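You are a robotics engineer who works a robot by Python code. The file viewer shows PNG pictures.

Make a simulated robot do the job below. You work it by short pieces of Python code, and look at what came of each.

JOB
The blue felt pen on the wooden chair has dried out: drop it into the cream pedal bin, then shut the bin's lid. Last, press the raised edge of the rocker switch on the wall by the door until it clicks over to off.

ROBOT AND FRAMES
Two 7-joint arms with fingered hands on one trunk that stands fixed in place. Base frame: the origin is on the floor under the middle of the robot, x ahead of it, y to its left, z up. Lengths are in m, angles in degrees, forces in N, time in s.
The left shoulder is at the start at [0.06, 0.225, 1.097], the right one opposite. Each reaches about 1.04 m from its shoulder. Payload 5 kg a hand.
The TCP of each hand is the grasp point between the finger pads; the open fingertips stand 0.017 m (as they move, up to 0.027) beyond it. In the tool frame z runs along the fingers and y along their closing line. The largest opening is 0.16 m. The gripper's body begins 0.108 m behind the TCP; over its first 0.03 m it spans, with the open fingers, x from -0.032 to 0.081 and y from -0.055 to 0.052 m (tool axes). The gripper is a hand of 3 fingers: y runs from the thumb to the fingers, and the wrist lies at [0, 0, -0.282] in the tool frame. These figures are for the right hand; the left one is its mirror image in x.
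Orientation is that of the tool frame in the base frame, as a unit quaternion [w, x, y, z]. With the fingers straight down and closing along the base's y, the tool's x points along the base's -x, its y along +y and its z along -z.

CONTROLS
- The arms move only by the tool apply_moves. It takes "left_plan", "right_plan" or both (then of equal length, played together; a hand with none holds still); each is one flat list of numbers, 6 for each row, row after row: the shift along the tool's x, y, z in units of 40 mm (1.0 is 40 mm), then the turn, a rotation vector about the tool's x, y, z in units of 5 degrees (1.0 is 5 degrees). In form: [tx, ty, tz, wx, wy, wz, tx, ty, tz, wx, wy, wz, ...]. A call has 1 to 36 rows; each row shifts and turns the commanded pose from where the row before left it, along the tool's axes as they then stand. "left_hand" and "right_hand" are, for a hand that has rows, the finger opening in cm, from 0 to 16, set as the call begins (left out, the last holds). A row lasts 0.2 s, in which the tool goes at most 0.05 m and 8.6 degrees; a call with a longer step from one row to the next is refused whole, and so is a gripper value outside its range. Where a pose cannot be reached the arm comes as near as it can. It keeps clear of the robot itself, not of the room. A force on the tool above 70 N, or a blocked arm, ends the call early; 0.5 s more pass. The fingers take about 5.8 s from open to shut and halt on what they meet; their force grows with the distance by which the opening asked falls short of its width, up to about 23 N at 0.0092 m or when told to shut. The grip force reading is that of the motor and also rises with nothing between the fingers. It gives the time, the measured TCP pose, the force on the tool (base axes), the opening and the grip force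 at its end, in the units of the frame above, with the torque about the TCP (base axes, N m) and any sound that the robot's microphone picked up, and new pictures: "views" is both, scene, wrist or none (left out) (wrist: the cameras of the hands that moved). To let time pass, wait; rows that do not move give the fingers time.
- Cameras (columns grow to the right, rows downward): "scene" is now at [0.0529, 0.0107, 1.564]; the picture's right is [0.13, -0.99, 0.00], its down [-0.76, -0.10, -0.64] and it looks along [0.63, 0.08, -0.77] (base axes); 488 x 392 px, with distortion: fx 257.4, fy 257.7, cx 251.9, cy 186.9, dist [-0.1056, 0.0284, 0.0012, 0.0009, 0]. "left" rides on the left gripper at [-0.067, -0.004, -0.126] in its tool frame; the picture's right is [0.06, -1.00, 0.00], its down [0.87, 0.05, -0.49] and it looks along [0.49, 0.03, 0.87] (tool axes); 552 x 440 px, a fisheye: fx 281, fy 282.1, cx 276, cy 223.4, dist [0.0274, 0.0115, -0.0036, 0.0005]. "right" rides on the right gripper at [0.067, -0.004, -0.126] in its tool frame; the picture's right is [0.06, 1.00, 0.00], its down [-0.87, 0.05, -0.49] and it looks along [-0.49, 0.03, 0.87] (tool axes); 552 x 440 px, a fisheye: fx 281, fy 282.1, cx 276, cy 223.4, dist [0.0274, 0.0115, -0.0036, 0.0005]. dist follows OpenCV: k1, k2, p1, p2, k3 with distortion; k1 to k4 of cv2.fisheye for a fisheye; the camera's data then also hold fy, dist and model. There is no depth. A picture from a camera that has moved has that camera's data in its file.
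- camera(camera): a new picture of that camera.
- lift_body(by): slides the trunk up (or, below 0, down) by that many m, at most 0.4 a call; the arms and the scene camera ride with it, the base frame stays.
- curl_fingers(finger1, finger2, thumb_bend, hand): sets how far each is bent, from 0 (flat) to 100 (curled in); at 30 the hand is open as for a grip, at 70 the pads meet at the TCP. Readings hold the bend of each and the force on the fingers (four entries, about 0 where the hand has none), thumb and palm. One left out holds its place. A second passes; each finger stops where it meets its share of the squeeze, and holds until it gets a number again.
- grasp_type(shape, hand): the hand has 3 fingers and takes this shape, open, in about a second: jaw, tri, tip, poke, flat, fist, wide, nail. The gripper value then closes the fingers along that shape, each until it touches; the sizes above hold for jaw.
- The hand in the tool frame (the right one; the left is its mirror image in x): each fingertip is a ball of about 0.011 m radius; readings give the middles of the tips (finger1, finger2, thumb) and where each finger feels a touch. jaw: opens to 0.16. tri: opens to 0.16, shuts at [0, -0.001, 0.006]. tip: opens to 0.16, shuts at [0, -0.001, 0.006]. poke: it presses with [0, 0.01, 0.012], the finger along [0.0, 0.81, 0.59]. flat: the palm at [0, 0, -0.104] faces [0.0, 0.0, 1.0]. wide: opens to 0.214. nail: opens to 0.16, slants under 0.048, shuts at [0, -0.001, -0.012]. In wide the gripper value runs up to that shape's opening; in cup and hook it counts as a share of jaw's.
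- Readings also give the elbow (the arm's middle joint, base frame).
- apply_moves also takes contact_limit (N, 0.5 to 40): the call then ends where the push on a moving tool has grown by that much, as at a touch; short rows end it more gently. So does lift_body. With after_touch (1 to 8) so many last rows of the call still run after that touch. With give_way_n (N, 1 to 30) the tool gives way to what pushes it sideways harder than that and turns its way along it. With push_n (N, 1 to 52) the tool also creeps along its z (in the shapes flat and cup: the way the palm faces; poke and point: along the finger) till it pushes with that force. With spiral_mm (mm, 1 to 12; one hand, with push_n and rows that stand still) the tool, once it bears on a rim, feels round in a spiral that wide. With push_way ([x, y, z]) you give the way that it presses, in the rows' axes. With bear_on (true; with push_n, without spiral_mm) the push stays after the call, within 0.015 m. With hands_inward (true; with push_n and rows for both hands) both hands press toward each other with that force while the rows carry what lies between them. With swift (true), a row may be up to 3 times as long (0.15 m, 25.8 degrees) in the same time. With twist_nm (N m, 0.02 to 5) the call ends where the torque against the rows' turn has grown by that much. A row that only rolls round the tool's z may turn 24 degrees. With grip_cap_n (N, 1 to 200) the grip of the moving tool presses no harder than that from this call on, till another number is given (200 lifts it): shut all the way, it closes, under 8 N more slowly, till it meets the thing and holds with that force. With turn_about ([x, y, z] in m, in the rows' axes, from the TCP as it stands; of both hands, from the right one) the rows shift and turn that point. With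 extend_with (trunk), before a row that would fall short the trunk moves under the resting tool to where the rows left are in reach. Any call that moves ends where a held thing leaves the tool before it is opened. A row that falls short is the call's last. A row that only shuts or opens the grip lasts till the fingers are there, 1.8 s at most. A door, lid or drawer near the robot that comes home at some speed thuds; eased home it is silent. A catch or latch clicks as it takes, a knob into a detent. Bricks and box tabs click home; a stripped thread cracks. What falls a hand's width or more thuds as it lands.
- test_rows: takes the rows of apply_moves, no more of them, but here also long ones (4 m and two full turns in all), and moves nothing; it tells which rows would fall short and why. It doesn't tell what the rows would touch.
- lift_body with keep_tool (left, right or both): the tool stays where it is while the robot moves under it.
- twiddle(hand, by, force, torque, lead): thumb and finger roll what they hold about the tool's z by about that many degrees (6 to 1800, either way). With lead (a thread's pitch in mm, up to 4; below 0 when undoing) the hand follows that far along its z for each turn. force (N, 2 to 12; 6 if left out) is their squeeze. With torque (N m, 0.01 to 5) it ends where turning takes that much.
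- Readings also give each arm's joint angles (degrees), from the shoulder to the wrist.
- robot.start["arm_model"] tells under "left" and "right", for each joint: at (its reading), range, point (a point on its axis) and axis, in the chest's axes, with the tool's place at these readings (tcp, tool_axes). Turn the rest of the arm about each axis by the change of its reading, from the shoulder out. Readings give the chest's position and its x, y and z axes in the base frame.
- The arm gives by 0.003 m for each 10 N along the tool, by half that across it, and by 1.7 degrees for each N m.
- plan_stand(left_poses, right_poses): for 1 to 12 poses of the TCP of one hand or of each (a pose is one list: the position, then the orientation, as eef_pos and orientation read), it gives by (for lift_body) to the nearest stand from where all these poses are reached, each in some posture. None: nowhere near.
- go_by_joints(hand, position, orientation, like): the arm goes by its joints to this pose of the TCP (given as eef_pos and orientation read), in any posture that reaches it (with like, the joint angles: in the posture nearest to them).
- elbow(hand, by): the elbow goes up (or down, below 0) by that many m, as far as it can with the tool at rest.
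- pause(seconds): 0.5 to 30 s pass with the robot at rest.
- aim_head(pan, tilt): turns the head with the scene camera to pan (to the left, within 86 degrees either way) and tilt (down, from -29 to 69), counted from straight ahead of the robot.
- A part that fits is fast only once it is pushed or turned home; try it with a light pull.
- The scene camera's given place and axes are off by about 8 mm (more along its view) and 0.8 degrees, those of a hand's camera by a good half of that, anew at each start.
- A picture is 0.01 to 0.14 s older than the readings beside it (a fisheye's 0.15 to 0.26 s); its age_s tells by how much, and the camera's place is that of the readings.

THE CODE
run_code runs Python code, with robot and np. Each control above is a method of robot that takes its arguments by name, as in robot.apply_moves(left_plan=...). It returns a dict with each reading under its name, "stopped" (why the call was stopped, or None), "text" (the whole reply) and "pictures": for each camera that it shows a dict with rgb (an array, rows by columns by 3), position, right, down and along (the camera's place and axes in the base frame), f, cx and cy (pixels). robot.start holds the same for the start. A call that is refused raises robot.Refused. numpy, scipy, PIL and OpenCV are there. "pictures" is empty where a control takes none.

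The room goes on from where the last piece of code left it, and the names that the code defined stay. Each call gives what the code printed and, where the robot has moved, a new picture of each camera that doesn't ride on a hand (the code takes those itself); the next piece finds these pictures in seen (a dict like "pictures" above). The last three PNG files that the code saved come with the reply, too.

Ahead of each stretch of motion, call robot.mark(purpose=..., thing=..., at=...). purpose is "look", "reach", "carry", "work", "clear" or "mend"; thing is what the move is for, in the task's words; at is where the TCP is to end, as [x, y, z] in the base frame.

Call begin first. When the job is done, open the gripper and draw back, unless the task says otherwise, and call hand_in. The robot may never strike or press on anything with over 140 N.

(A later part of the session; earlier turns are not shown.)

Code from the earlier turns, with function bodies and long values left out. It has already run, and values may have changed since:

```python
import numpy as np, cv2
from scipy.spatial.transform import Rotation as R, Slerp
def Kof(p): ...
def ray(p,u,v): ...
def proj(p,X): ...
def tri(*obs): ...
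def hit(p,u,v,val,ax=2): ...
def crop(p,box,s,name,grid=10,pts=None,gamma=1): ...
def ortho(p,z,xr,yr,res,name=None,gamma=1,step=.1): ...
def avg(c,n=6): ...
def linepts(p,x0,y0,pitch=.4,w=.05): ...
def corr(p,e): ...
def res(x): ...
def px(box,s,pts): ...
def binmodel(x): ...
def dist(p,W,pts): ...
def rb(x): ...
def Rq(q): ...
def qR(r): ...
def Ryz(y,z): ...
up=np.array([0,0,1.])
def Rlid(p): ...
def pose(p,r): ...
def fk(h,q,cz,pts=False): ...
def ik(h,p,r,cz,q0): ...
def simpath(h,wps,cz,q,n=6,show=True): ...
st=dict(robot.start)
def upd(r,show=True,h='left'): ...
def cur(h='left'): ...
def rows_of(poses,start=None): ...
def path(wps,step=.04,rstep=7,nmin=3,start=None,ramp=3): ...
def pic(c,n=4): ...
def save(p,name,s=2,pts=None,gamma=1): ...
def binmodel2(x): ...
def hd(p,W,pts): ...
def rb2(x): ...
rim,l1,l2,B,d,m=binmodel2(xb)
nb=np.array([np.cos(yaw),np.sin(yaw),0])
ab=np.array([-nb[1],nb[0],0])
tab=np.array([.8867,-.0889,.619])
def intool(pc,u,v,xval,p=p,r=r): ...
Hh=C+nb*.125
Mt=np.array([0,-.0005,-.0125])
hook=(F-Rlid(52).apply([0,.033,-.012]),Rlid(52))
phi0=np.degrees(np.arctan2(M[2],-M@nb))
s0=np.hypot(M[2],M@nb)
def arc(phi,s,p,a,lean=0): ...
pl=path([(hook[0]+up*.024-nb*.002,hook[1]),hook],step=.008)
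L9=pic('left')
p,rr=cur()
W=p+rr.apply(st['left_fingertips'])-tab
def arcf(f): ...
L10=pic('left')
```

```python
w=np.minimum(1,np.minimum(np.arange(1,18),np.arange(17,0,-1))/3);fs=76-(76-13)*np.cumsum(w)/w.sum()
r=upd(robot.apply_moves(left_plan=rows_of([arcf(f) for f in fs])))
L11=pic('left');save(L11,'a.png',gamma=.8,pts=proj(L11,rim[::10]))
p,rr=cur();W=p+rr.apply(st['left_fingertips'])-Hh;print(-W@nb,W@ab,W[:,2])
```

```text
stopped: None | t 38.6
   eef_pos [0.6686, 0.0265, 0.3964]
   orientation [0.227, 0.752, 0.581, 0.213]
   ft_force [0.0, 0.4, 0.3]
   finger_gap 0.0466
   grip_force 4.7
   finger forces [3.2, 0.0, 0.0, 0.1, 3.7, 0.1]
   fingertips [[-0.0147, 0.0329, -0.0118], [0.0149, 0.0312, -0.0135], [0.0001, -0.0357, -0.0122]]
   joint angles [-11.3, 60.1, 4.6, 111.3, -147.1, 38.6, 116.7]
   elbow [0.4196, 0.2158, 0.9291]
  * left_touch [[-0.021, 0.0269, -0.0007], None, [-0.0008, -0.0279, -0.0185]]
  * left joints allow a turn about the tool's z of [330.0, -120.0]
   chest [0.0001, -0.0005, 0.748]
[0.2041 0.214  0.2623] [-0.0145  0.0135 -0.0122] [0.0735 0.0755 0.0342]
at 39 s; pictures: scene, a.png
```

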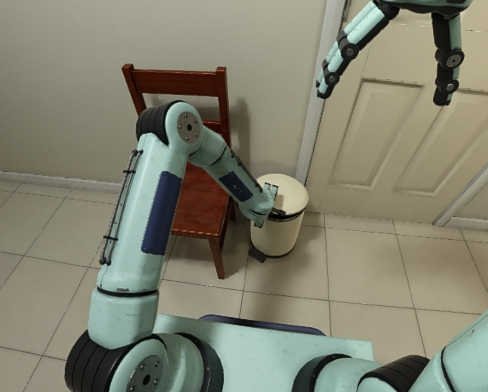

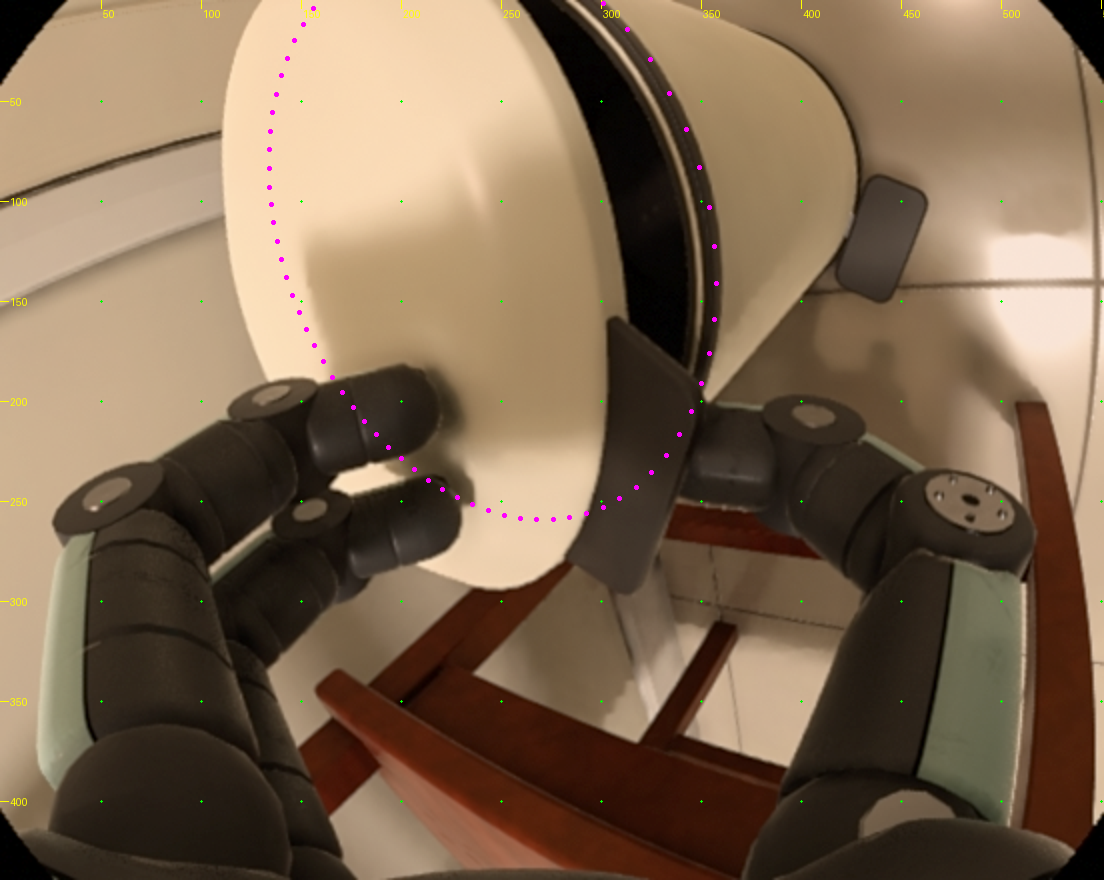

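```python
p,rr=cur()
def about(deg,out,extra):
    Q=R.from_rotvec(-ab*np.radians(deg));r2=R.from_rotvec(-ab*np.radians(extra))*Q*rr
    M=Hh+Q.apply(p+rr.apply(Mt)-Hh)-nb*out
    return M-r2.apply(Mt),r2
pl=[about(11.5*t,.004*min(1,1.5*t),0) for t in np.linspace(0,1,9)[1:]]
W=pl[-1][0]+pl[-1][1].apply(st['left_fingertips'])-Hh;print(-W@nb,W@ab,W[:,2])
t=robot.test_rows(left_plan=rows_of(pl))['text'];print(t)
simpath('left',[(str(i),*w) for i,w in enumerate(pl)][1::2],.748,np.array(st['left_joint angles']),n=2)
```

```text
[0.2187 0.2287 0.2678] [-0.0145  0.0135 -0.0122] [ 0.0313  0.0313 -0.0188]
left hand would fall short: row 5, 6, 7, 8 (row 5: joint 5 at its end (1 is at the shoulder); short by 0.006 m and 1.0 degrees; another posture of the arm reaches the last pose; with extend_with the robot looks for a place from which the rows are in reach)
left fingertips at the last pose, as now bent (base frame): [[0.67, 0.011, 0.382], [0.674, 0.041, 0.381], [0.627, 0.037, 0.331]]
1 [  -8.   62.    6.  113. -157.   44.  121.] 0.0 elbow [0.43 0.22 0.91] wrist [0.49 0.06 0.6 ]
3 [  -2.   65.   12.  114. -164.   52.  117.] 0.0 elbow [0.44 0.25 0.88] wrist [0.48 0.07 0.58]
5 [   5.   68.   20.  113. -164.   58.  108.] 9.4 elbow [0.45 0.29 0.85] wrist [0.48 0.06 0.57]
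7 [   3.   69.   17.  112. -164.   57.  111.] 19.2 elbow [0.45 0.27 0.85] wrist [0.48 0.06 0.56]
at 39 s; pictures: scene
```

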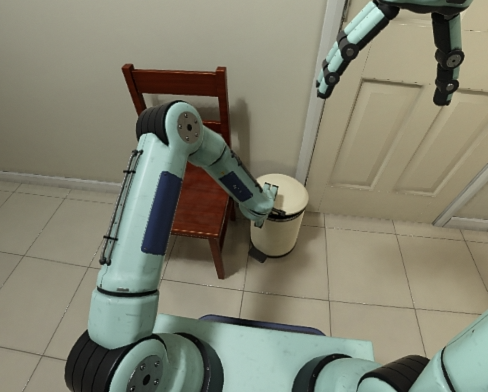

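```python
p,rr=cur()
o,dd=ray(L11,343,232);k=(-.012-(o-Hh)@ab)/(dd@ab);X=o+k*dd-Hh;print('tab edge',-X@nb,X[2],np.hypot(X@nb,X[2]))
T0=p+rr.apply(st['left_fingertips'][2]);Tt=np.array(st['left_fingertips'][2])
def ease(t):
    r2=R.from_rotvec(-ab*np.radians(4*min(t,1)))*rr
    s=np.interp(t,[0,.25,.6,1,1.3],[.2623,.270,.2745,.277,.278]);z=.0342+(-.0105-.0342)*t
    return Hh-nb*s+up*z+ab*(-.0122)-r2.apply(Tt),r2
pl=[ease(t) for t in [.125,.25,.375,.5,.625,.75,.85,.92,.98,1.03,1.08,1.13]]
W=ease(1)[0]+ease(1)[1].apply(st['left_fingertips'])-Hh;print(-W@nb,W@ab,W[:,2])
t=robot.test_rows(left_plan=rows_of(pl))['text'];print(t)
simpath('left',[(str(i),*w) for i,w in enumerate(pl)][1::2],.748,np.array(st['left_joint angles']),n=2)
```

```text
tab edge 0.26473482267136594 0.042818534722196766 0.26817522862970683
[0.2217 0.2317 0.277 ] [-0.0144  0.0135 -0.0122] [ 0.0327  0.0341 -0.0105]
every row is in reach
left fingertips at the last pose, as now bent (base frame): [[0.667, 0.013, 0.378], [0.672, 0.043, 0.378], [0.619, 0.042, 0.334]]
1 [  -9.   61.    6.  113. -153.   42.  119.] 0.0 elbow [0.43 0.22 0.92] wrist [0.49 0.06 0.61]
3 [  -8.   63.    6.  113. -157.   45.  121.] 0.0 elbow [0.43 0.22 0.91] wrist [0.49 0.06 0.6 ]
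5 [  -7.   64.    6.  114. -161.   47.  122.] 0.0 elbow [0.44 0.23 0.9 ] wrist [0.48 0.07 0.58]
7 [  -6.   65.    7.  114. -163.   49.  123.] 0.0 elbow [0.44 0.23 0.89] wrist [0.48 0.07 0.57]
9 [  -2.   66.   11.  114. -164.   52.  119.] 0.0 elbow [0.44 0.25 0.87] wrist [0.48 0.07 0.57]
11 [   2.   68.   15.  113. -164.   54.  113.] 0.0 elbow [0.45 0.27 0.86] wrist [0.48 0.07 0.56]
at 39 s; pictures: scene
```

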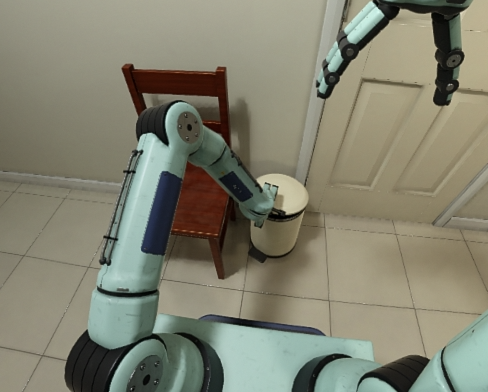

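```python
def ease(t):
    r2=R.from_rotvec(-ab*np.radians(3.8*min(t/.2,1)))*rr
    s=np.interp(t,[0,.1,.2,.4,.7,1,1.3],[.2623,.265,.270,.2735,.2763,.278,.278]);z=.0342+(-.0105-.0342)*t
    return Hh-nb*s+up*z+ab*(-.0122)-r2.apply(Tt),r2
pl=[ease(t) for t in [.1,.2,.3,.4,.5,.6,.7,.8,.88,.95,1.0,1.05,1.09,1.13,1.17]]
t=robot.test_rows(left_plan=rows_of(pl))['text'];print(t)
if 'every row' in t:
    robot.mark(purpose='work',thing="bin's lid",at=[float(v) for v in ease(1.05)[0]])
    r=upd(robot.apply_moves(left_plan=rows_of(pl),contact_limit=4))
    L12=pic('left');save(L12,'a.png',gamma=.8,pts=proj(L12,rim[::10]))
    p,rr=cur();W=p+rr.apply(st['left_fingertips'])-Hh;print(-W@nb,W@ab,W[:,2])
```

```text
every row is in reach
left fingertips at the last pose, as now bent (base frame): [[0.667, 0.014, 0.375], [0.671, 0.043, 0.376], [0.619, 0.042, 0.332]]
stopped: stopped in row 11 (left hand): the force on the tool changed by as much as was asked; the commanded pose now lies on the row's line, as far along as the tool got | t 41.4
   eef_pos [0.6548, 0.0333, 0.3589]
   orientation [0.258, 0.741, 0.577, 0.227]
   ft_force [-1.4, 1.2, 0.5]
   finger_gap 0.0446
   grip_force 0.2
   finger forces [1.8, 0.1, 0.0, 0.0, 1.7, 0.1]
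   fingertips [[-0.0149, 0.0313, -0.0116], [0.0148, 0.0299, -0.0122], [0.0002, -0.0342, -0.0129]]
   joint angles [-5.4, 65.3, 7.4, 114.3, -164.3, 50.0, 122.8]
   elbow [0.4415, 0.2332, 0.8884]
  * left_touch [[-0.0208, 0.0247, -0.0003], None, [-0.0015, -0.0242, -0.0109]]
  * left joints allow a turn about the tool's z of [300.0, -90.0]
  * heard thud
  * stopped in row 11 (left hand) the force on the tool changed by as much as was asked; the commanded pose now lies on the row's line, as far along as the tool got
   chest [0.0001, -0.0004, 0.748]
[0.2226 0.2317 0.2761] [-0.0155  0.0128 -0.0126] [ 0.0363  0.0371 -0.0043]
at 41 s; pictures: scene, a.png
```

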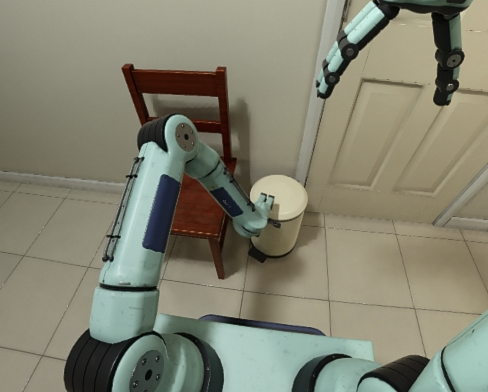

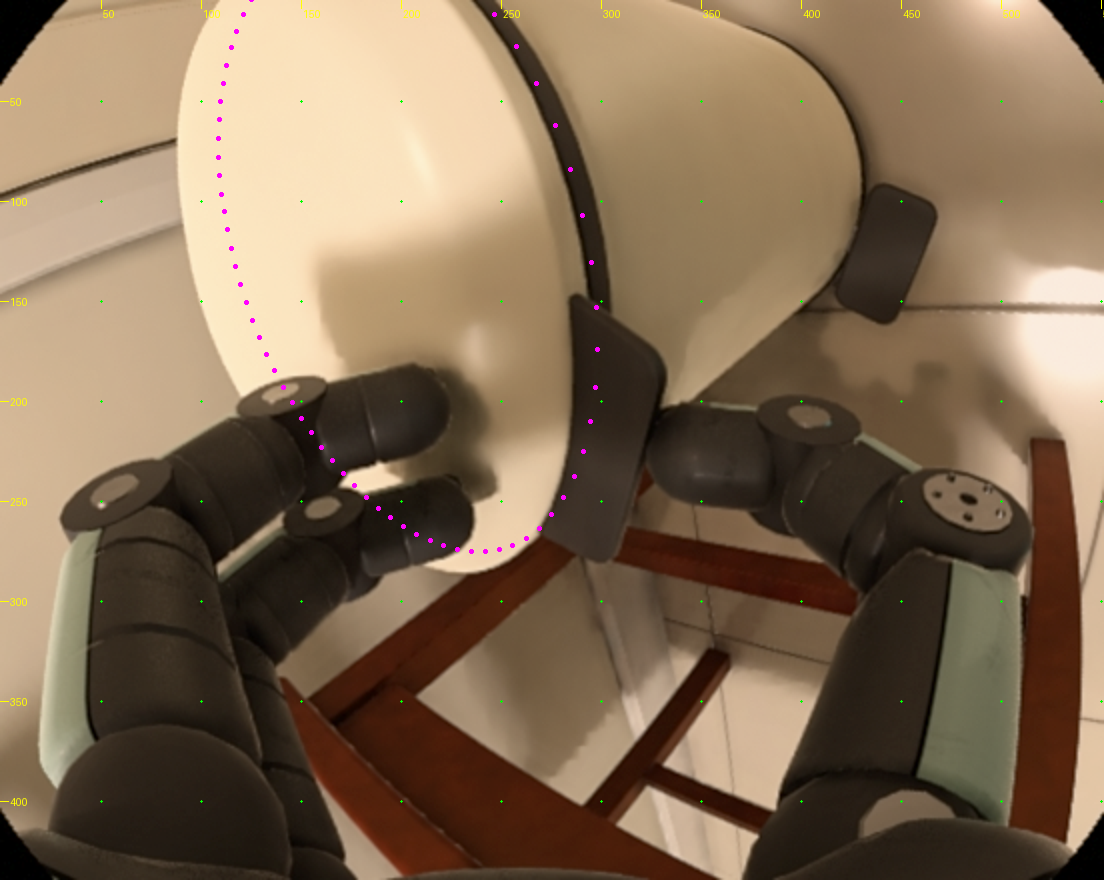

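```python
p,rr=cur()
r2=R.from_rotvec(ab*np.radians(5))*rr
pl=path([(p-nb*.014+up*.006,R.from_rotvec(ab*np.radians(1.5))*rr),(p-nb*.028+up*.06,r2)],step=.016)
t=robot.test_rows(left_plan=rows_of(pl))['text'];print(t)
for a_,b_ in pl:
    W=a_+b_.apply(st['left_fingertips'])-Hh;print(-W@nb,W[:,2])
if 'every row' in t:
    robot.mark(purpose='clear',thing="bin's lid",at=[float(v) for v in pl[-1][0]])
    r=upd(robot.apply_moves(left_plan=rows_of(pl)))
    L13=pic('left');save(L13,'a.png',gamma=.8)
    S13=pic('scene');crop(S13,(220,150,330,280),8,'b.png',grid=0)
    if not r['stopped']:
        robot.mark(purpose='reach',thing='rocker switch',at=[.91,.2,1.22])
        upd(robot.lift_body(by=.35))
        r=upd(robot.grasp_type(shape='poke',hand='left'));print(r['left_bend'])
        L14=pic('left');save(L14,'c.png',gamma=.8)
```

```text
every row is in reach
left fingertips at the last pose, as now bent (base frame): [[0.644, 0.026, 0.445], [0.65, 0.055, 0.446], [0.595, 0.055, 0.409]]
[0.227  0.2361 0.2808] [ 0.0375  0.0383 -0.0027]
[0.2352 0.2443 0.2897] [0.0412 0.0421 0.0019]
[0.2422 0.2513 0.2975] [0.0529 0.0541 0.0148]
[0.2461 0.2551 0.302 ] [0.0664 0.0676 0.0291]
[0.2479 0.2569 0.3043] [0.0803 0.0817 0.0439]
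[0.2482 0.2572 0.3049] [0.0898 0.0912 0.0537]
[0.2482 0.2572 0.305 ] [0.0945 0.096  0.0587]
stopped: None | t 43.1
   eef_pos [0.6293, 0.046, 0.4176]
   orientation [0.22, 0.756, 0.58, 0.209]
   ft_force [0.6, -0.4, 0.3]
   finger_gap 0.0469
   grip_force 0.1
   finger forces [0.0, 0.0, 0.0, 0.0, 0.0, 0.0]
   fingertips [[-0.0143, 0.0328, -0.0119], [0.0145, 0.0324, -0.0123], [0.0002, -0.0342, -0.0129]]
   joint angles [-9.9, 54.9, 5.9, 119.9, -149.0, 41.5, 117.1]
   elbow [0.4062, 0.2342, 0.9596]
  * left joints allow a turn about the tool's z of [320.0, -120.0]
   chest [-0.0003, 0.0002, 0.7488]
stopped: None | t 48.0
   eef_pos [0.6301, 0.0451, 0.7669]
   orientation [0.221, 0.756, 0.58, 0.208]
   ft_force [0.0, 1.1, -0.4]
   finger_gap 0.0469
   grip_force 0.2
   finger forces [0.0, 0.0, 0.0, 0.1, 0.0, 0.1]
   fingertips [[-0.0143, 0.0328, -0.0119], [0.0145, 0.0324, -0.0123], [0.0002, -0.0342, -0.0129]]
   joint angles [-10.4, 54.8, 5.4, 119.8, -149.0, 41.1, 117.6]
   elbow [0.4042, 0.2316, 1.3103]
   chest [0.0006, -0.0003, 1.0979]
stopped: None | t 49.6
   eef_pos [0.6301, 0.045, 0.7674]
   orientation [0.221, 0.756, 0.58, 0.208]
   ft_force [0.2, -0.3, -0.1]
   finger_gap 0.0001
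   grip_force 0.0
   finger forces [0.0, 0.1, 0.0, 0.1, 0.0, 0.0]
   fingertips [[-0.0143, 0.0232, -0.0208], [0.0146, 0.0231, -0.0206], [0.0005, 0.0282, -0.0178]]
   joint angles [-10.4, 54.7, 5.4, 119.8, -149.0, 41.1, 117.6]
   elbow [0.4042, 0.2316, 1.3103]
   chest [0.0006, -0.0003, 1.0981]
[71.0, 71.0, 100.0]
at 50 s; pictures: scene, a.png, b.png, c.png
```

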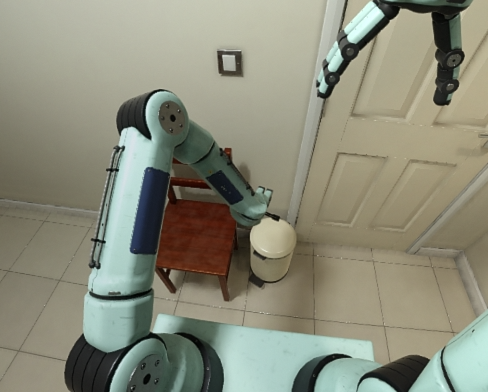

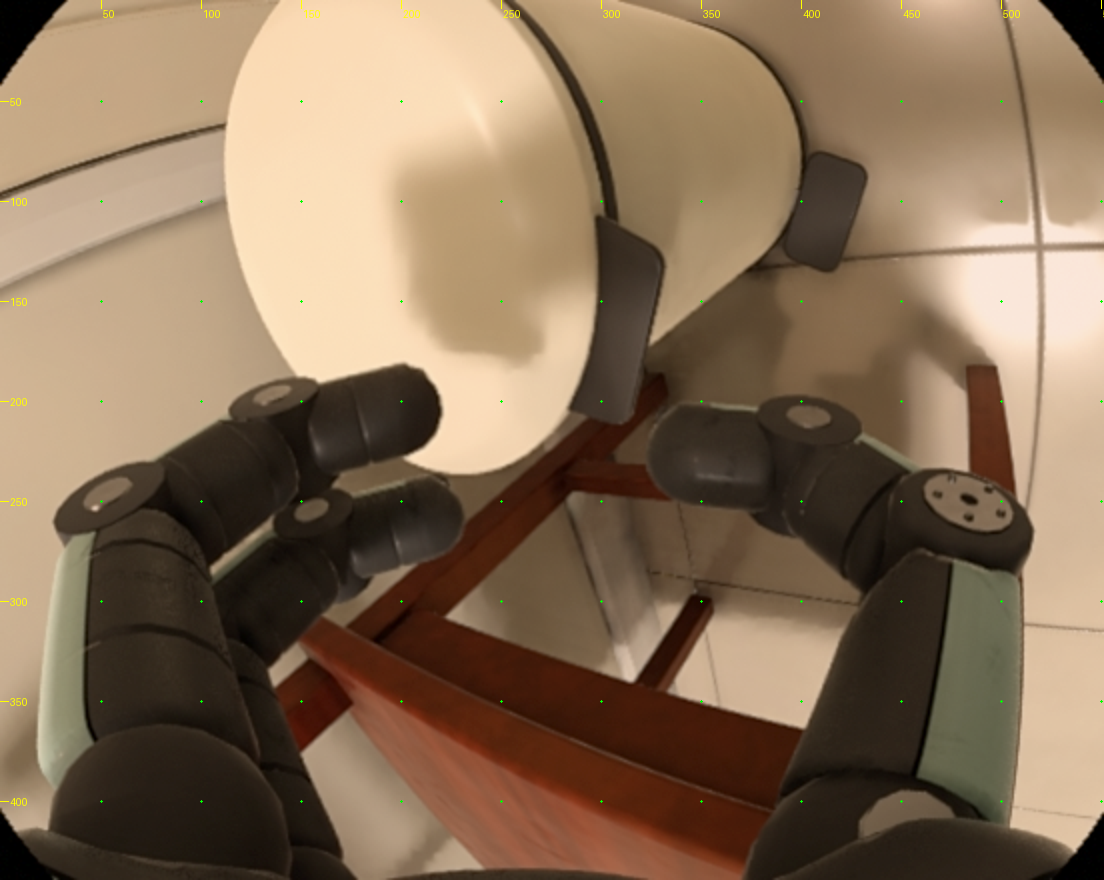

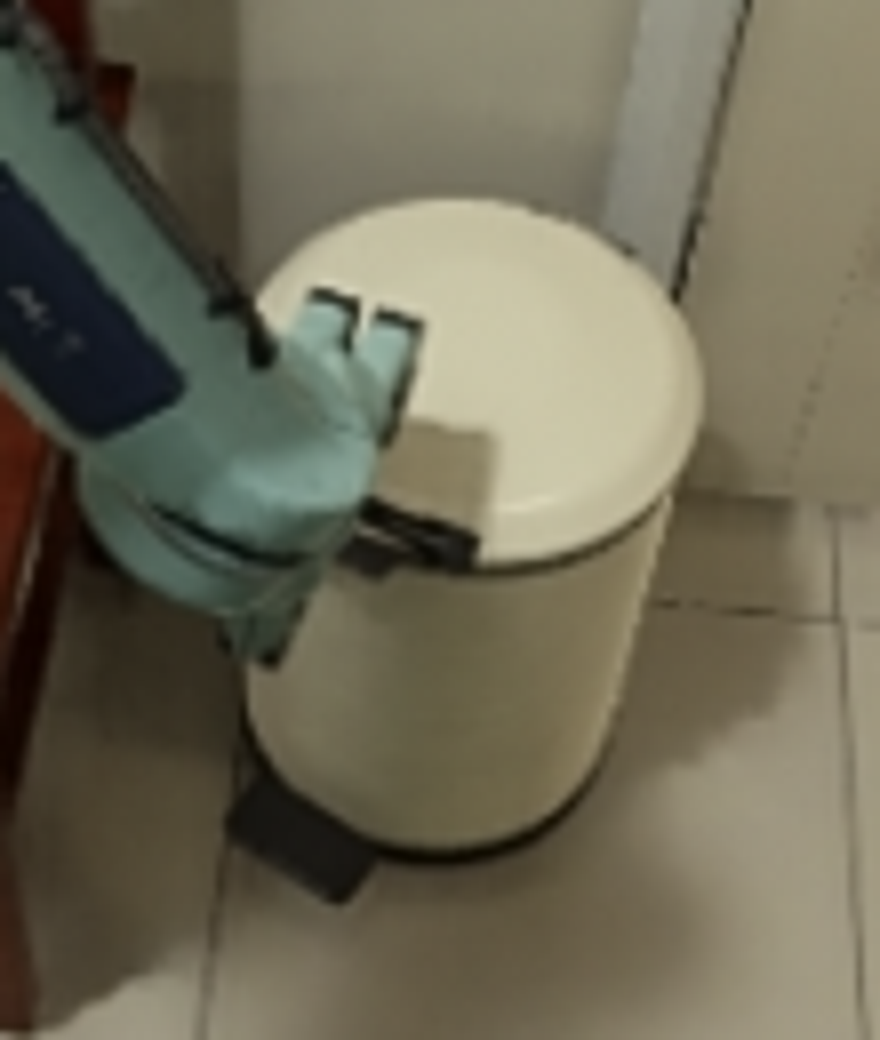

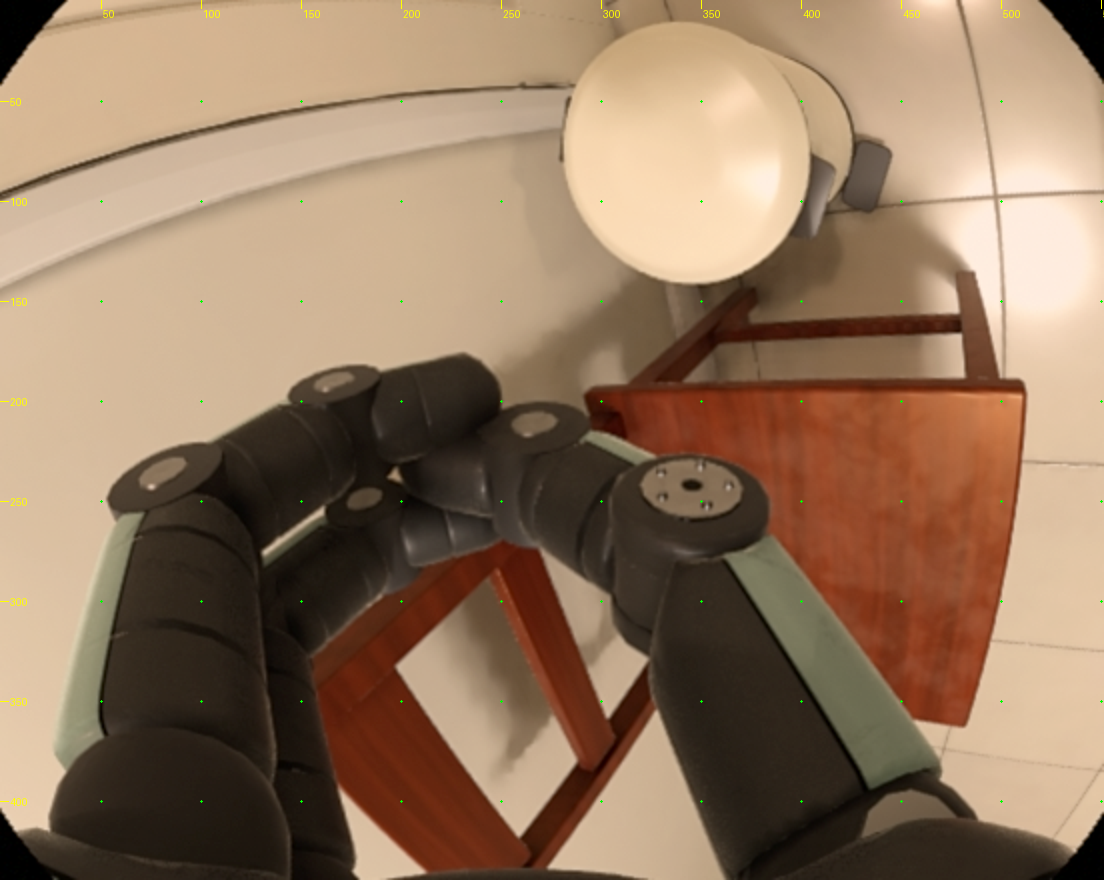

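```python
L15=pic('left');save(L15,'a.png',gamma=.8)
print(robot.test_rows(left_plan=[0]*6)['text'])
S15=pic('scene',10);R15=pic('right',8)
crop(S15,(205,38,257,88),18,'b.png',grid=5)
crop(R15,(270,100,420,250),6,'c.png')
for uv in [(221.7,56.3),(234.6,56.7),(223.3,69.8),(235.5,70.4),(216.8,50.4),(240.5,50.8),(218.6,73.2)]: print(uv,hit(S15,*uv,.94,0))
p,rr=cur();print(p+rr.apply(st['left_fingertips']))
```

```text
every row is in reach
left fingertips at the last pose, as now bent (base frame): [[0.632, 0.028, 0.797], [0.639, 0.057, 0.799], [0.641, 0.041, 0.799]]
(221.7, 56.3) [0.94   0.2267 1.2096]
(234.6, 56.7) [0.94   0.1812 1.2102]
(223.3, 69.8) [0.94   0.2245 1.1609]
(235.5, 70.4) [0.94   0.1799 1.161 ]
(216.8, 50.4) [0.94   0.2424 1.2293]
(240.5, 50.8) [0.94   0.1601 1.2313]
(218.6, 73.2) [0.94   0.2429 1.1471]
[[0.633  0.0278 0.7969]
 [0.64   0.0558 0.7983]
 [0.6422 0.0407 0.7982]]
at 50 s; pictures: scene, a.png, b.png, c.png
```

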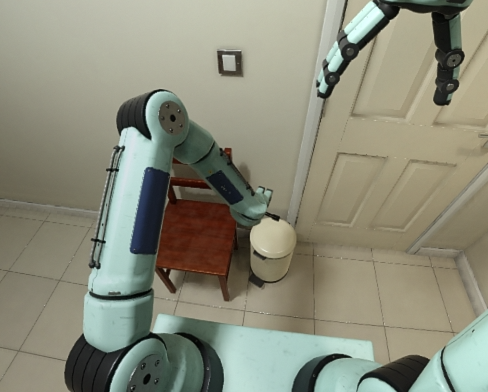

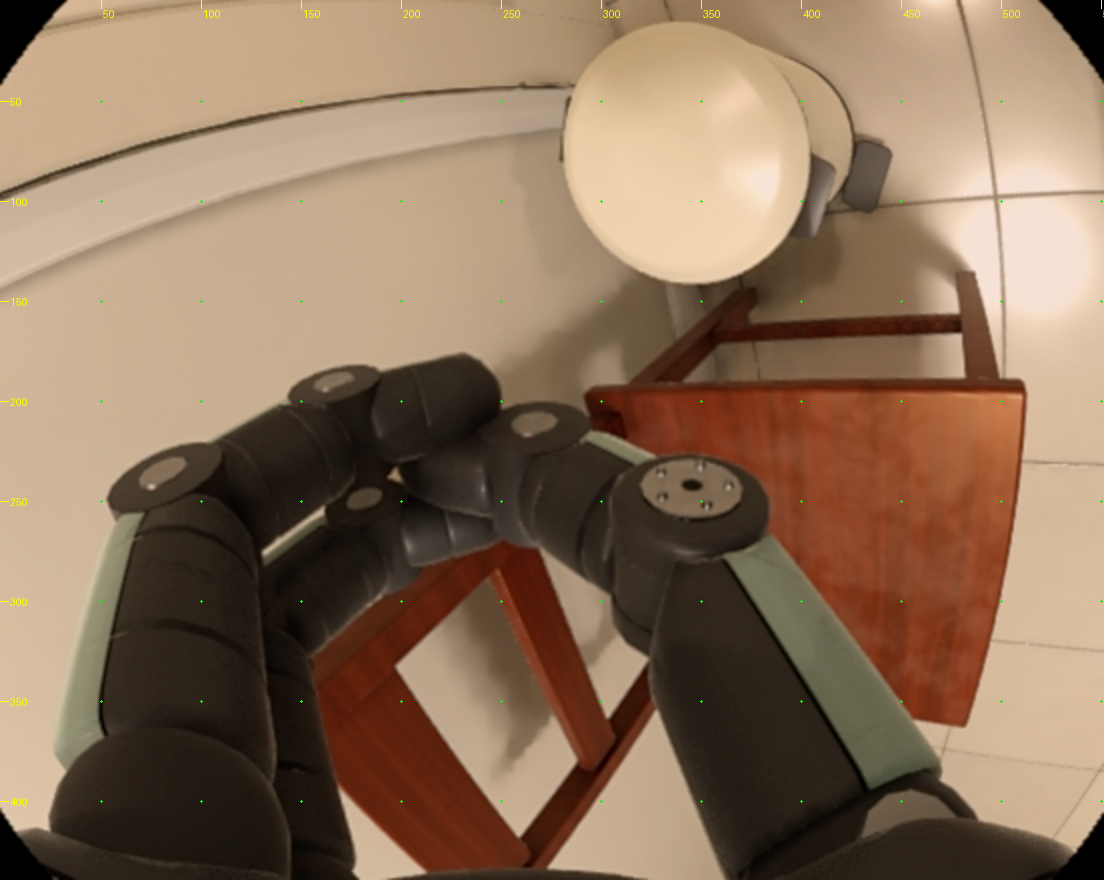

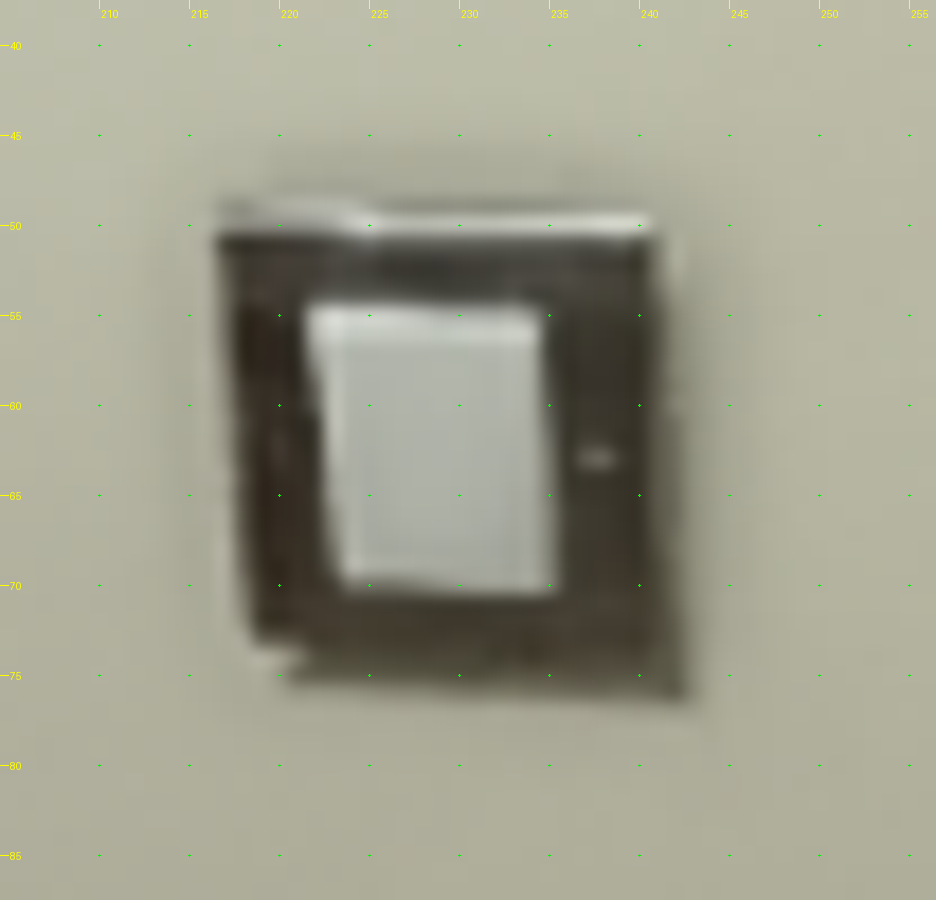

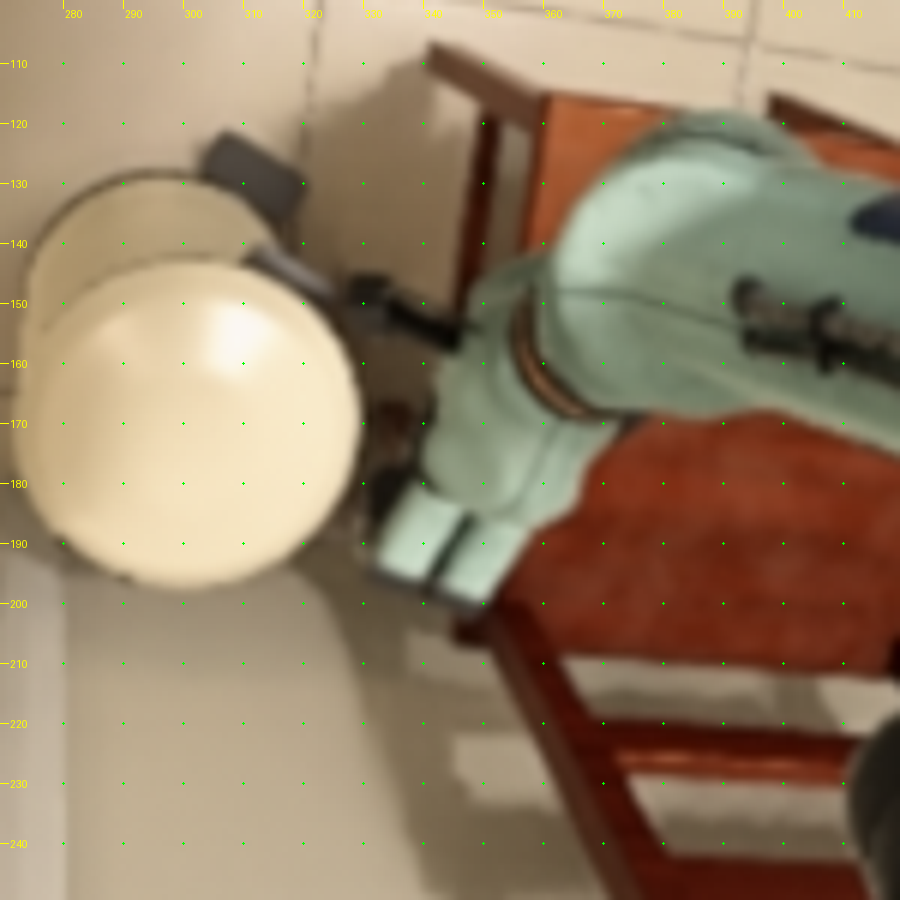

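```python
def Rsw(pitch,yw):
    return R.from_rotvec([0,0,np.radians(yw)])*Ryz([0,0,1],[np.cos(np.radians(pitch)),0,-np.sin(np.radians(pitch))])
for pt,yw in [(15,0),(15,12),(10,12),(20,12),(15,20)]:
    pl=path([([.87,.203,1.2],Rsw(pt,yw))],step=.04)
    print(pt,yw,len(pl),robot.test_rows(left_plan=rows_of(pl+[([.93,.203,1.2],Rsw(pt,yw))]))['text'])
    simpath('left',[(str(i),*w) for i,w in enumerate(pl+[([.93,.203,1.2],Rsw(pt,yw))])][3::4],1.098,np.array(st['left_joint angles']),n=3)
```

```text
15 0 15 every row is in reach
left fingertips at the last pose, as now bent (base frame): [[0.916, 0.187, 1.227], [0.916, 0.217, 1.228], [0.92, 0.202, 1.232]]
3 [  -9.   44.    6.  120. -151.   40.  118.] 0.0 elbow [0.36 0.27 1.36] wrist [0.49 0.11 1.07]
7 [  -6.   34.    6.  115. -152.   37.  118.] 0.0 elbow [0.32 0.3  1.4 ] wrist [0.52 0.15 1.15]
11 [  -4.   30.    7.  104. -152.   33.  118.] 0.0 elbow [0.29 0.32 1.41] wrist [0.57 0.19 1.23]
15 [  -6.   38.    3.   82. -143.   23.  114.] 0.0 elbow [0.33 0.3  1.38] wrist [0.66 0.2  1.27]
15 12 15 every row is in reach
left fingertips at the last pose, as now bent (base frame): [[0.92, 0.185, 1.228], [0.913, 0.214, 1.228], [0.921, 0.2, 1.232]]
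3 [ -11.   45.    5.  120. -148.   42.  117.] 0.0 elbow [0.37 0.25 1.36] wrist [0.49 0.09 1.07]
7 [ -12.   36.    3.  114. -144.   43.  114.] 0.0 elbow [0.32 0.27 1.4 ] wrist [0.52 0.12 1.15]
11 [ -13.   33.    1.  102. -140.   44.  110.] 0.0 elbow [0.3  0.28 1.42] wrist [0.57 0.14 1.23]
15 [ -13.   41.   -0.   79. -130.   39.  100.] 0.0 elbow [0.35 0.26 1.38] wrist [0.66 0.15 1.27]
10 12 15 every row is in reach
left fingertips at the last pose, as now bent (base frame): [[0.917, 0.184, 1.226], [0.911, 0.214, 1.227], [0.918, 0.2, 1.231]]
3 [ -10.   45.    5.  120. -150.   44.  118.] 0.0 elbow [0.37 0.26 1.36] wrist [0.48 0.09 1.06]
7 [ -11.   37.    4.  115. -150.   47.  117.] 0.0 elbow [0.33 0.28 1.4 ] wrist [0.52 0.12 1.14]
11 [ -12.   33.    2.  104. -150.   50.  115.] 0.0 elbow [0.31 0.28 1.41] wrist [0.57 0.14 1.21]
15 [ -11.   41.    2.   82. -144.   44.  110.] 0.0 elbow [0.35 0.27 1.38] wrist [0.66 0.15 1.25]
20 12 15 every row is in reach
left fingertips at the last pose, as now bent (base frame): [[0.922, 0.186, 1.229], [0.916, 0.215, 1.229], [0.923, 0.201, 1.233]]
3 [ -11.   45.    4.  119. -145.   40.  116.] 0.0 elbow [0.36 0.25 1.36] wrist [0.49 0.09 1.07]
7 [ -13.   36.    2.  112. -137.   39.  110.] 0.0 elbow [0.32 0.27 1.41] wrist [0.53 0.12 1.17]
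11 [ -15.   32.   -1.   99. -128.   39.  102.] 0.0 elbow [0.3  0.28 1.42] wrist [0.58 0.14 1.25]
15 [ -14.   41.   -1.   75. -114.   36.   87.] 0.0 elbow [0.34 0.26 1.38] wrist [0.67 0.15 1.3 ]
15 20 15 every row is in reach
left fingertips at the last pose, as now bent (base frame): [[0.922, 0.184, 1.227], [0.912, 0.212, 1.228], [0.921, 0.199, 1.232]]
3 [ -12.   45.    4.  119. -145.   44.  117.] 0.0 elbow [0.37 0.25 1.36] wrist [0.49 0.09 1.07]
7 [ -15.   37.    2.  113. -139.   47.  112.] 0.0 elbow [0.32 0.26 1.4 ] wrist [0.52 0.1  1.15]
11 [ -18.   35.   -1.   99. -133.   51.  105.] 0.0 elbow [0.31 0.26 1.41] wrist [0.58 0.11 1.23]
15 [ -16.   44.   -2.   74. -124.   49.   94.] 0.0 elbow [0.36 0.23 1.37] wrist [0.67 0.11 1.27]
at 50 s; pictures: scene
```

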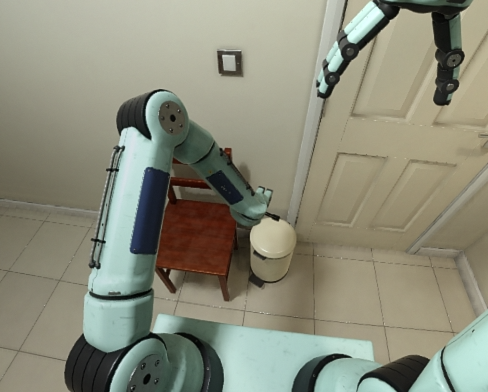

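```python
robot.mark(purpose='reach',thing='rocker switch',at=[.88,.203,1.202])
pl=path([([.88,.203,1.202],Rsw(14,8))],step=.04)
r=upd(robot.apply_moves(left_plan=rows_of(pl),left_hand=16,grip_cap_n=200));print(r['left_bend'],r['left_shape'])
L16=pic('left');p,rr=cur();save(L16,'a.png',gamma=.8,pts=proj(L16,p+rr.apply(st['left_fingertips'])))
print(p+rr.apply(st['left_fingertips']));print(robot.test_rows(left_plan=[0]*6)['text'])
```

```text
stopped: None | t 53.3
   eef_pos [0.8804, 0.2035, 1.2019]
   orientation [0.401, 0.519, 0.596, 0.464]
   ft_force [-0.1, 0.0, -0.1]
   finger_gap 0.0001
   grip_force 0.1
   finger forces [0.1, 0.0, 0.0, 0.0, 0.0, 0.0]
   fingertips [[-0.0154, 0.0262, -0.0247], [0.0157, 0.0258, -0.0252], [0.0001, 0.0313, -0.0228]]
   joint angles [-10.1, 33.1, 2.5, 92.3, -142.3, 39.5, 110.3]
   elbow [0.3048, 0.29, 1.4083]
  * left joints allow a turn about the tool's z of [340.0, -110.0]
   chest [0.0004, 0.0011, 1.0981]
[71.0, 71.0, 100.0] poke
[[0.8653 0.1857 1.2334]
 [0.8604 0.2164 1.2332]
 [0.8662 0.2015 1.2379]]
every row is in reach
left fingertips at the last pose, as now bent (base frame): [[0.865, 0.185, 1.234], [0.861, 0.215, 1.234], [0.866, 0.2, 1.238]]
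at 53 s; pictures: scene, a.png
```

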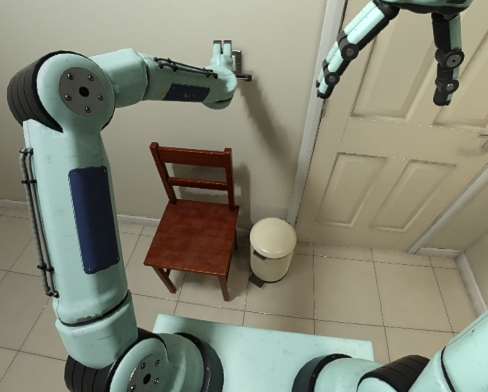

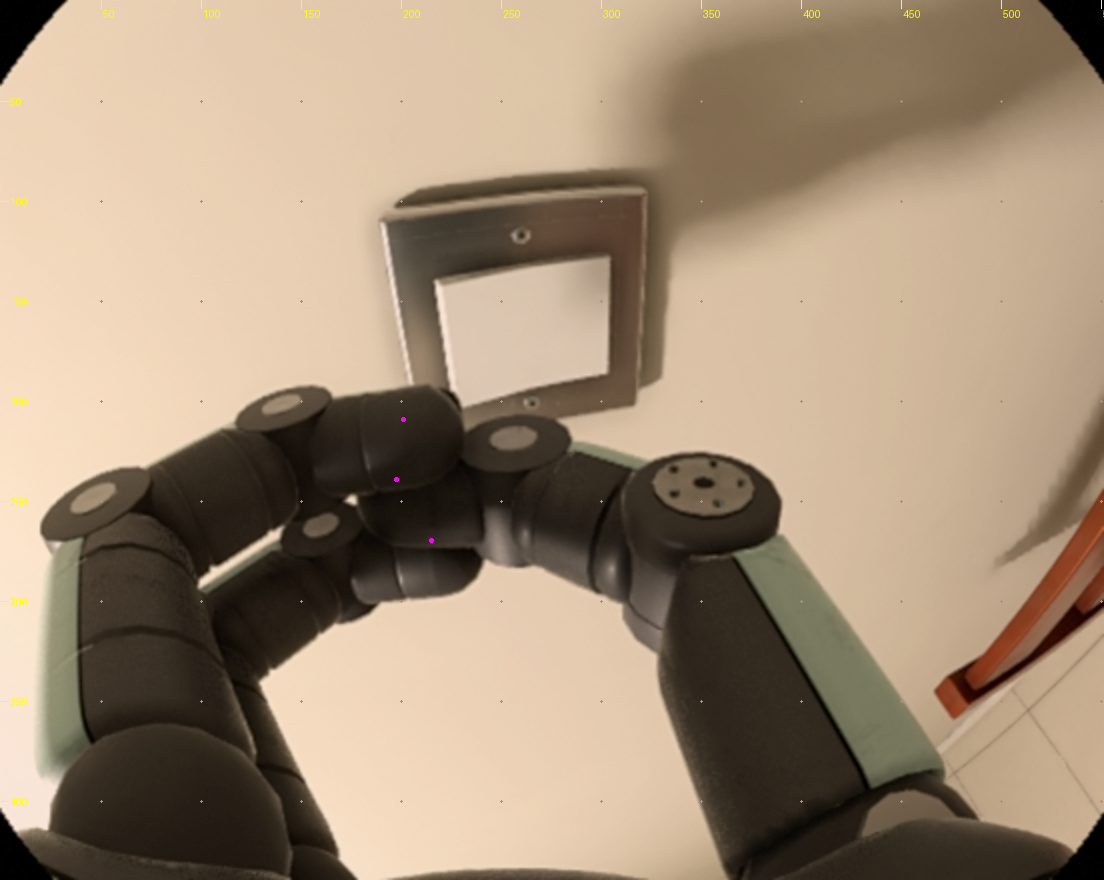

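```python
crop(L16,(180,75,340,220),7,'a.png')
pairs={'rock TR':((234.4,56.7),(219.5,142.5)),'rock BR':((235.4,70.4),(304.5,128)),'rock BL':((223.3,69.9),(304,186.5)),'rock TL':((222,56.3),(228.5,203.5)),
'plate TR':((240.3,50.8),(191.5,110.5)),'plate BL':((218.6,73.3),(317.5,202)),'screw R':((237.5,62.9),(260.2,117.5))}
for k,(a_,b_) in pairs.items(): print(k,tri((S15,*a_),(L16,*b_)))
for k,uv in {'pTR':(191.5,110.5),'pBR':(322,96),'pBL':(317.5,202),'sR':(260.2,117.5),'sL':(265.7,201)}.items(): print(k,hit(L16,*uv,.947,0))
```

```text
rock TR (array([0.9149, 0.177 , 1.2204]), [0.0001, 0.0001])
rock BR (array([0.921 , 0.1768, 1.1695]), [0.0002, 0.0002])
rock BL (array([0.9267, 0.2213, 1.1668]), [0.0001, 0.0001])
rock TL (array([0.9173, 0.2194, 1.2196]), [0.0009, 0.0009])
plate TR (array([0.9333, 0.1603, 1.2337]), [0.0007, 0.0007])
plate BL (array([0.9321, 0.2406, 1.1521]), [0.0015, 0.0015])
screw R (array([0.926 , 0.1692, 1.1948]), [0.0001, 0.0001])
pTR [0.947  0.1642 1.2344]
pBR [0.947  0.1638 1.1474]
pBL [0.947  0.2506 1.1473]
sR [0.947  0.1753 1.1909]
sL [0.947  0.2412 1.1907]
at 53 s; pictures: a.png
```

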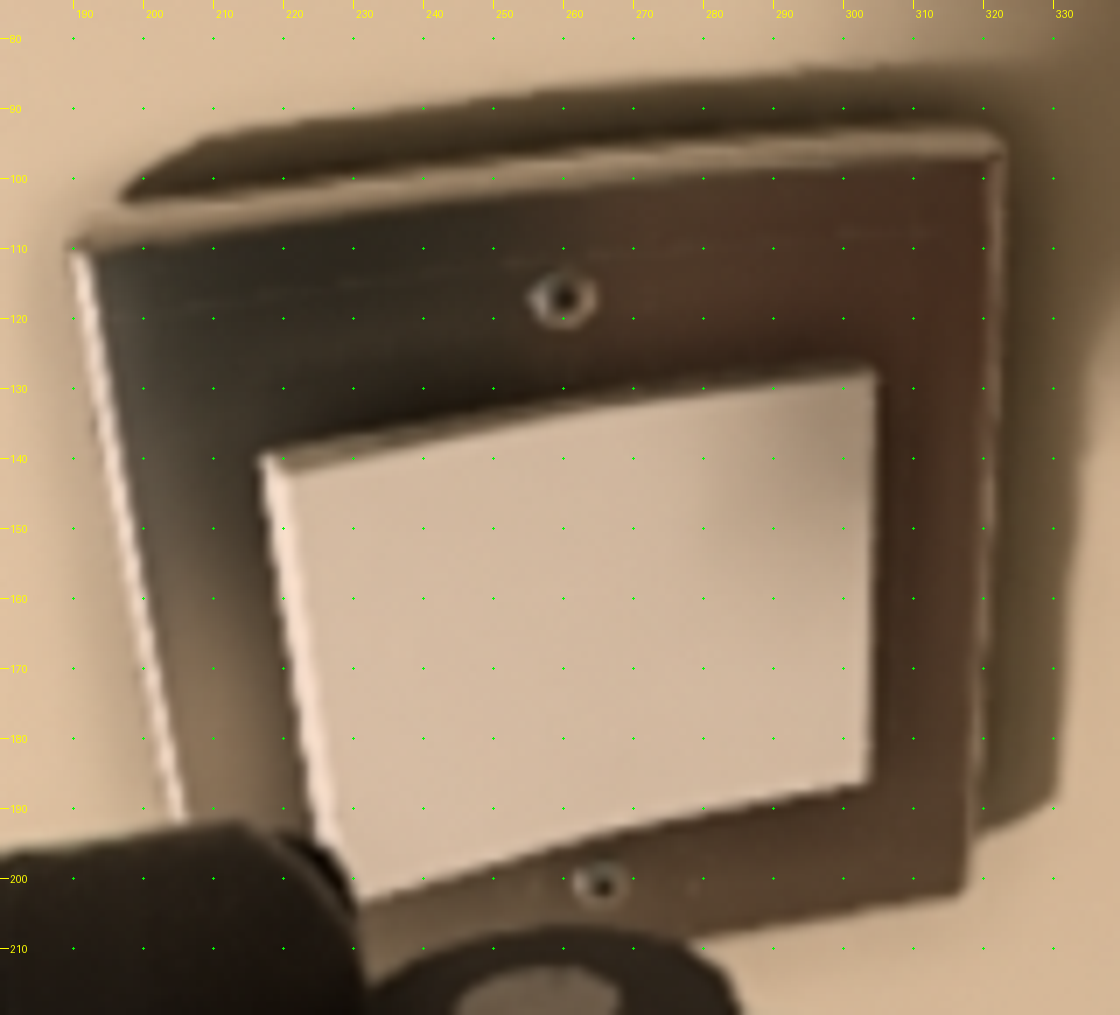

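```python
robot.mark(purpose='reach',thing='rocker switch',at=[.89,.213,1.187])
r=upd(robot.curl_fingers(finger1=64,finger2=100,thumb_bend=30,hand='left'));print(r['left_bend'],r['left_shape'])
L17=pic('left');p,rr=cur();save(L17,'a.png',gamma=.8,pts=proj(L17,p+rr.apply(st['left_fingertips'])))
print(p+rr.apply(st['left_fingertips']));print(robot.test_rows(left_plan=[0]*6)['text'])
```

```text
stopped: None | t 54.7
   eef_pos [0.8803, 0.2034, 1.2015]
   orientation [0.402, 0.518, 0.595, 0.464]
   ft_force [-0.4, -0.3, -0.4]
   finger_gap 0.0013
   grip_force 0.0
   finger forces [0.0, 0.0, 0.0, 0.0, 0.0, 0.0]
   fingertips [[-0.0146, 0.0097, -0.014], [0.0152, 0.0098, -0.0173], [-0.0005, 0.0153, -0.0134]]
   joint angles [-10.1, 33.2, 2.5, 92.4, -142.5, 39.6, 110.4]
   elbow [0.3048, 0.29, 1.4083]
  * left_mean force [-0.07, -0.02, 0.18]
  * right_mean force [-0.02, -0.26, 0.15]
   chest [0.0004, 0.0012, 1.0981]
[75.0, 76.0, 90.0] fingers
[[0.8713 0.1874 1.2143]
 [0.864  0.2164 1.2153]
 [0.8712 0.2016 1.2196]]
every row is in reach
left fingertips at the last pose, as now bent (base frame): [[0.872, 0.186, 1.215], [0.864, 0.215, 1.216], [0.872, 0.201, 1.221]]
at 55 s; pictures: scene, a.png
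```

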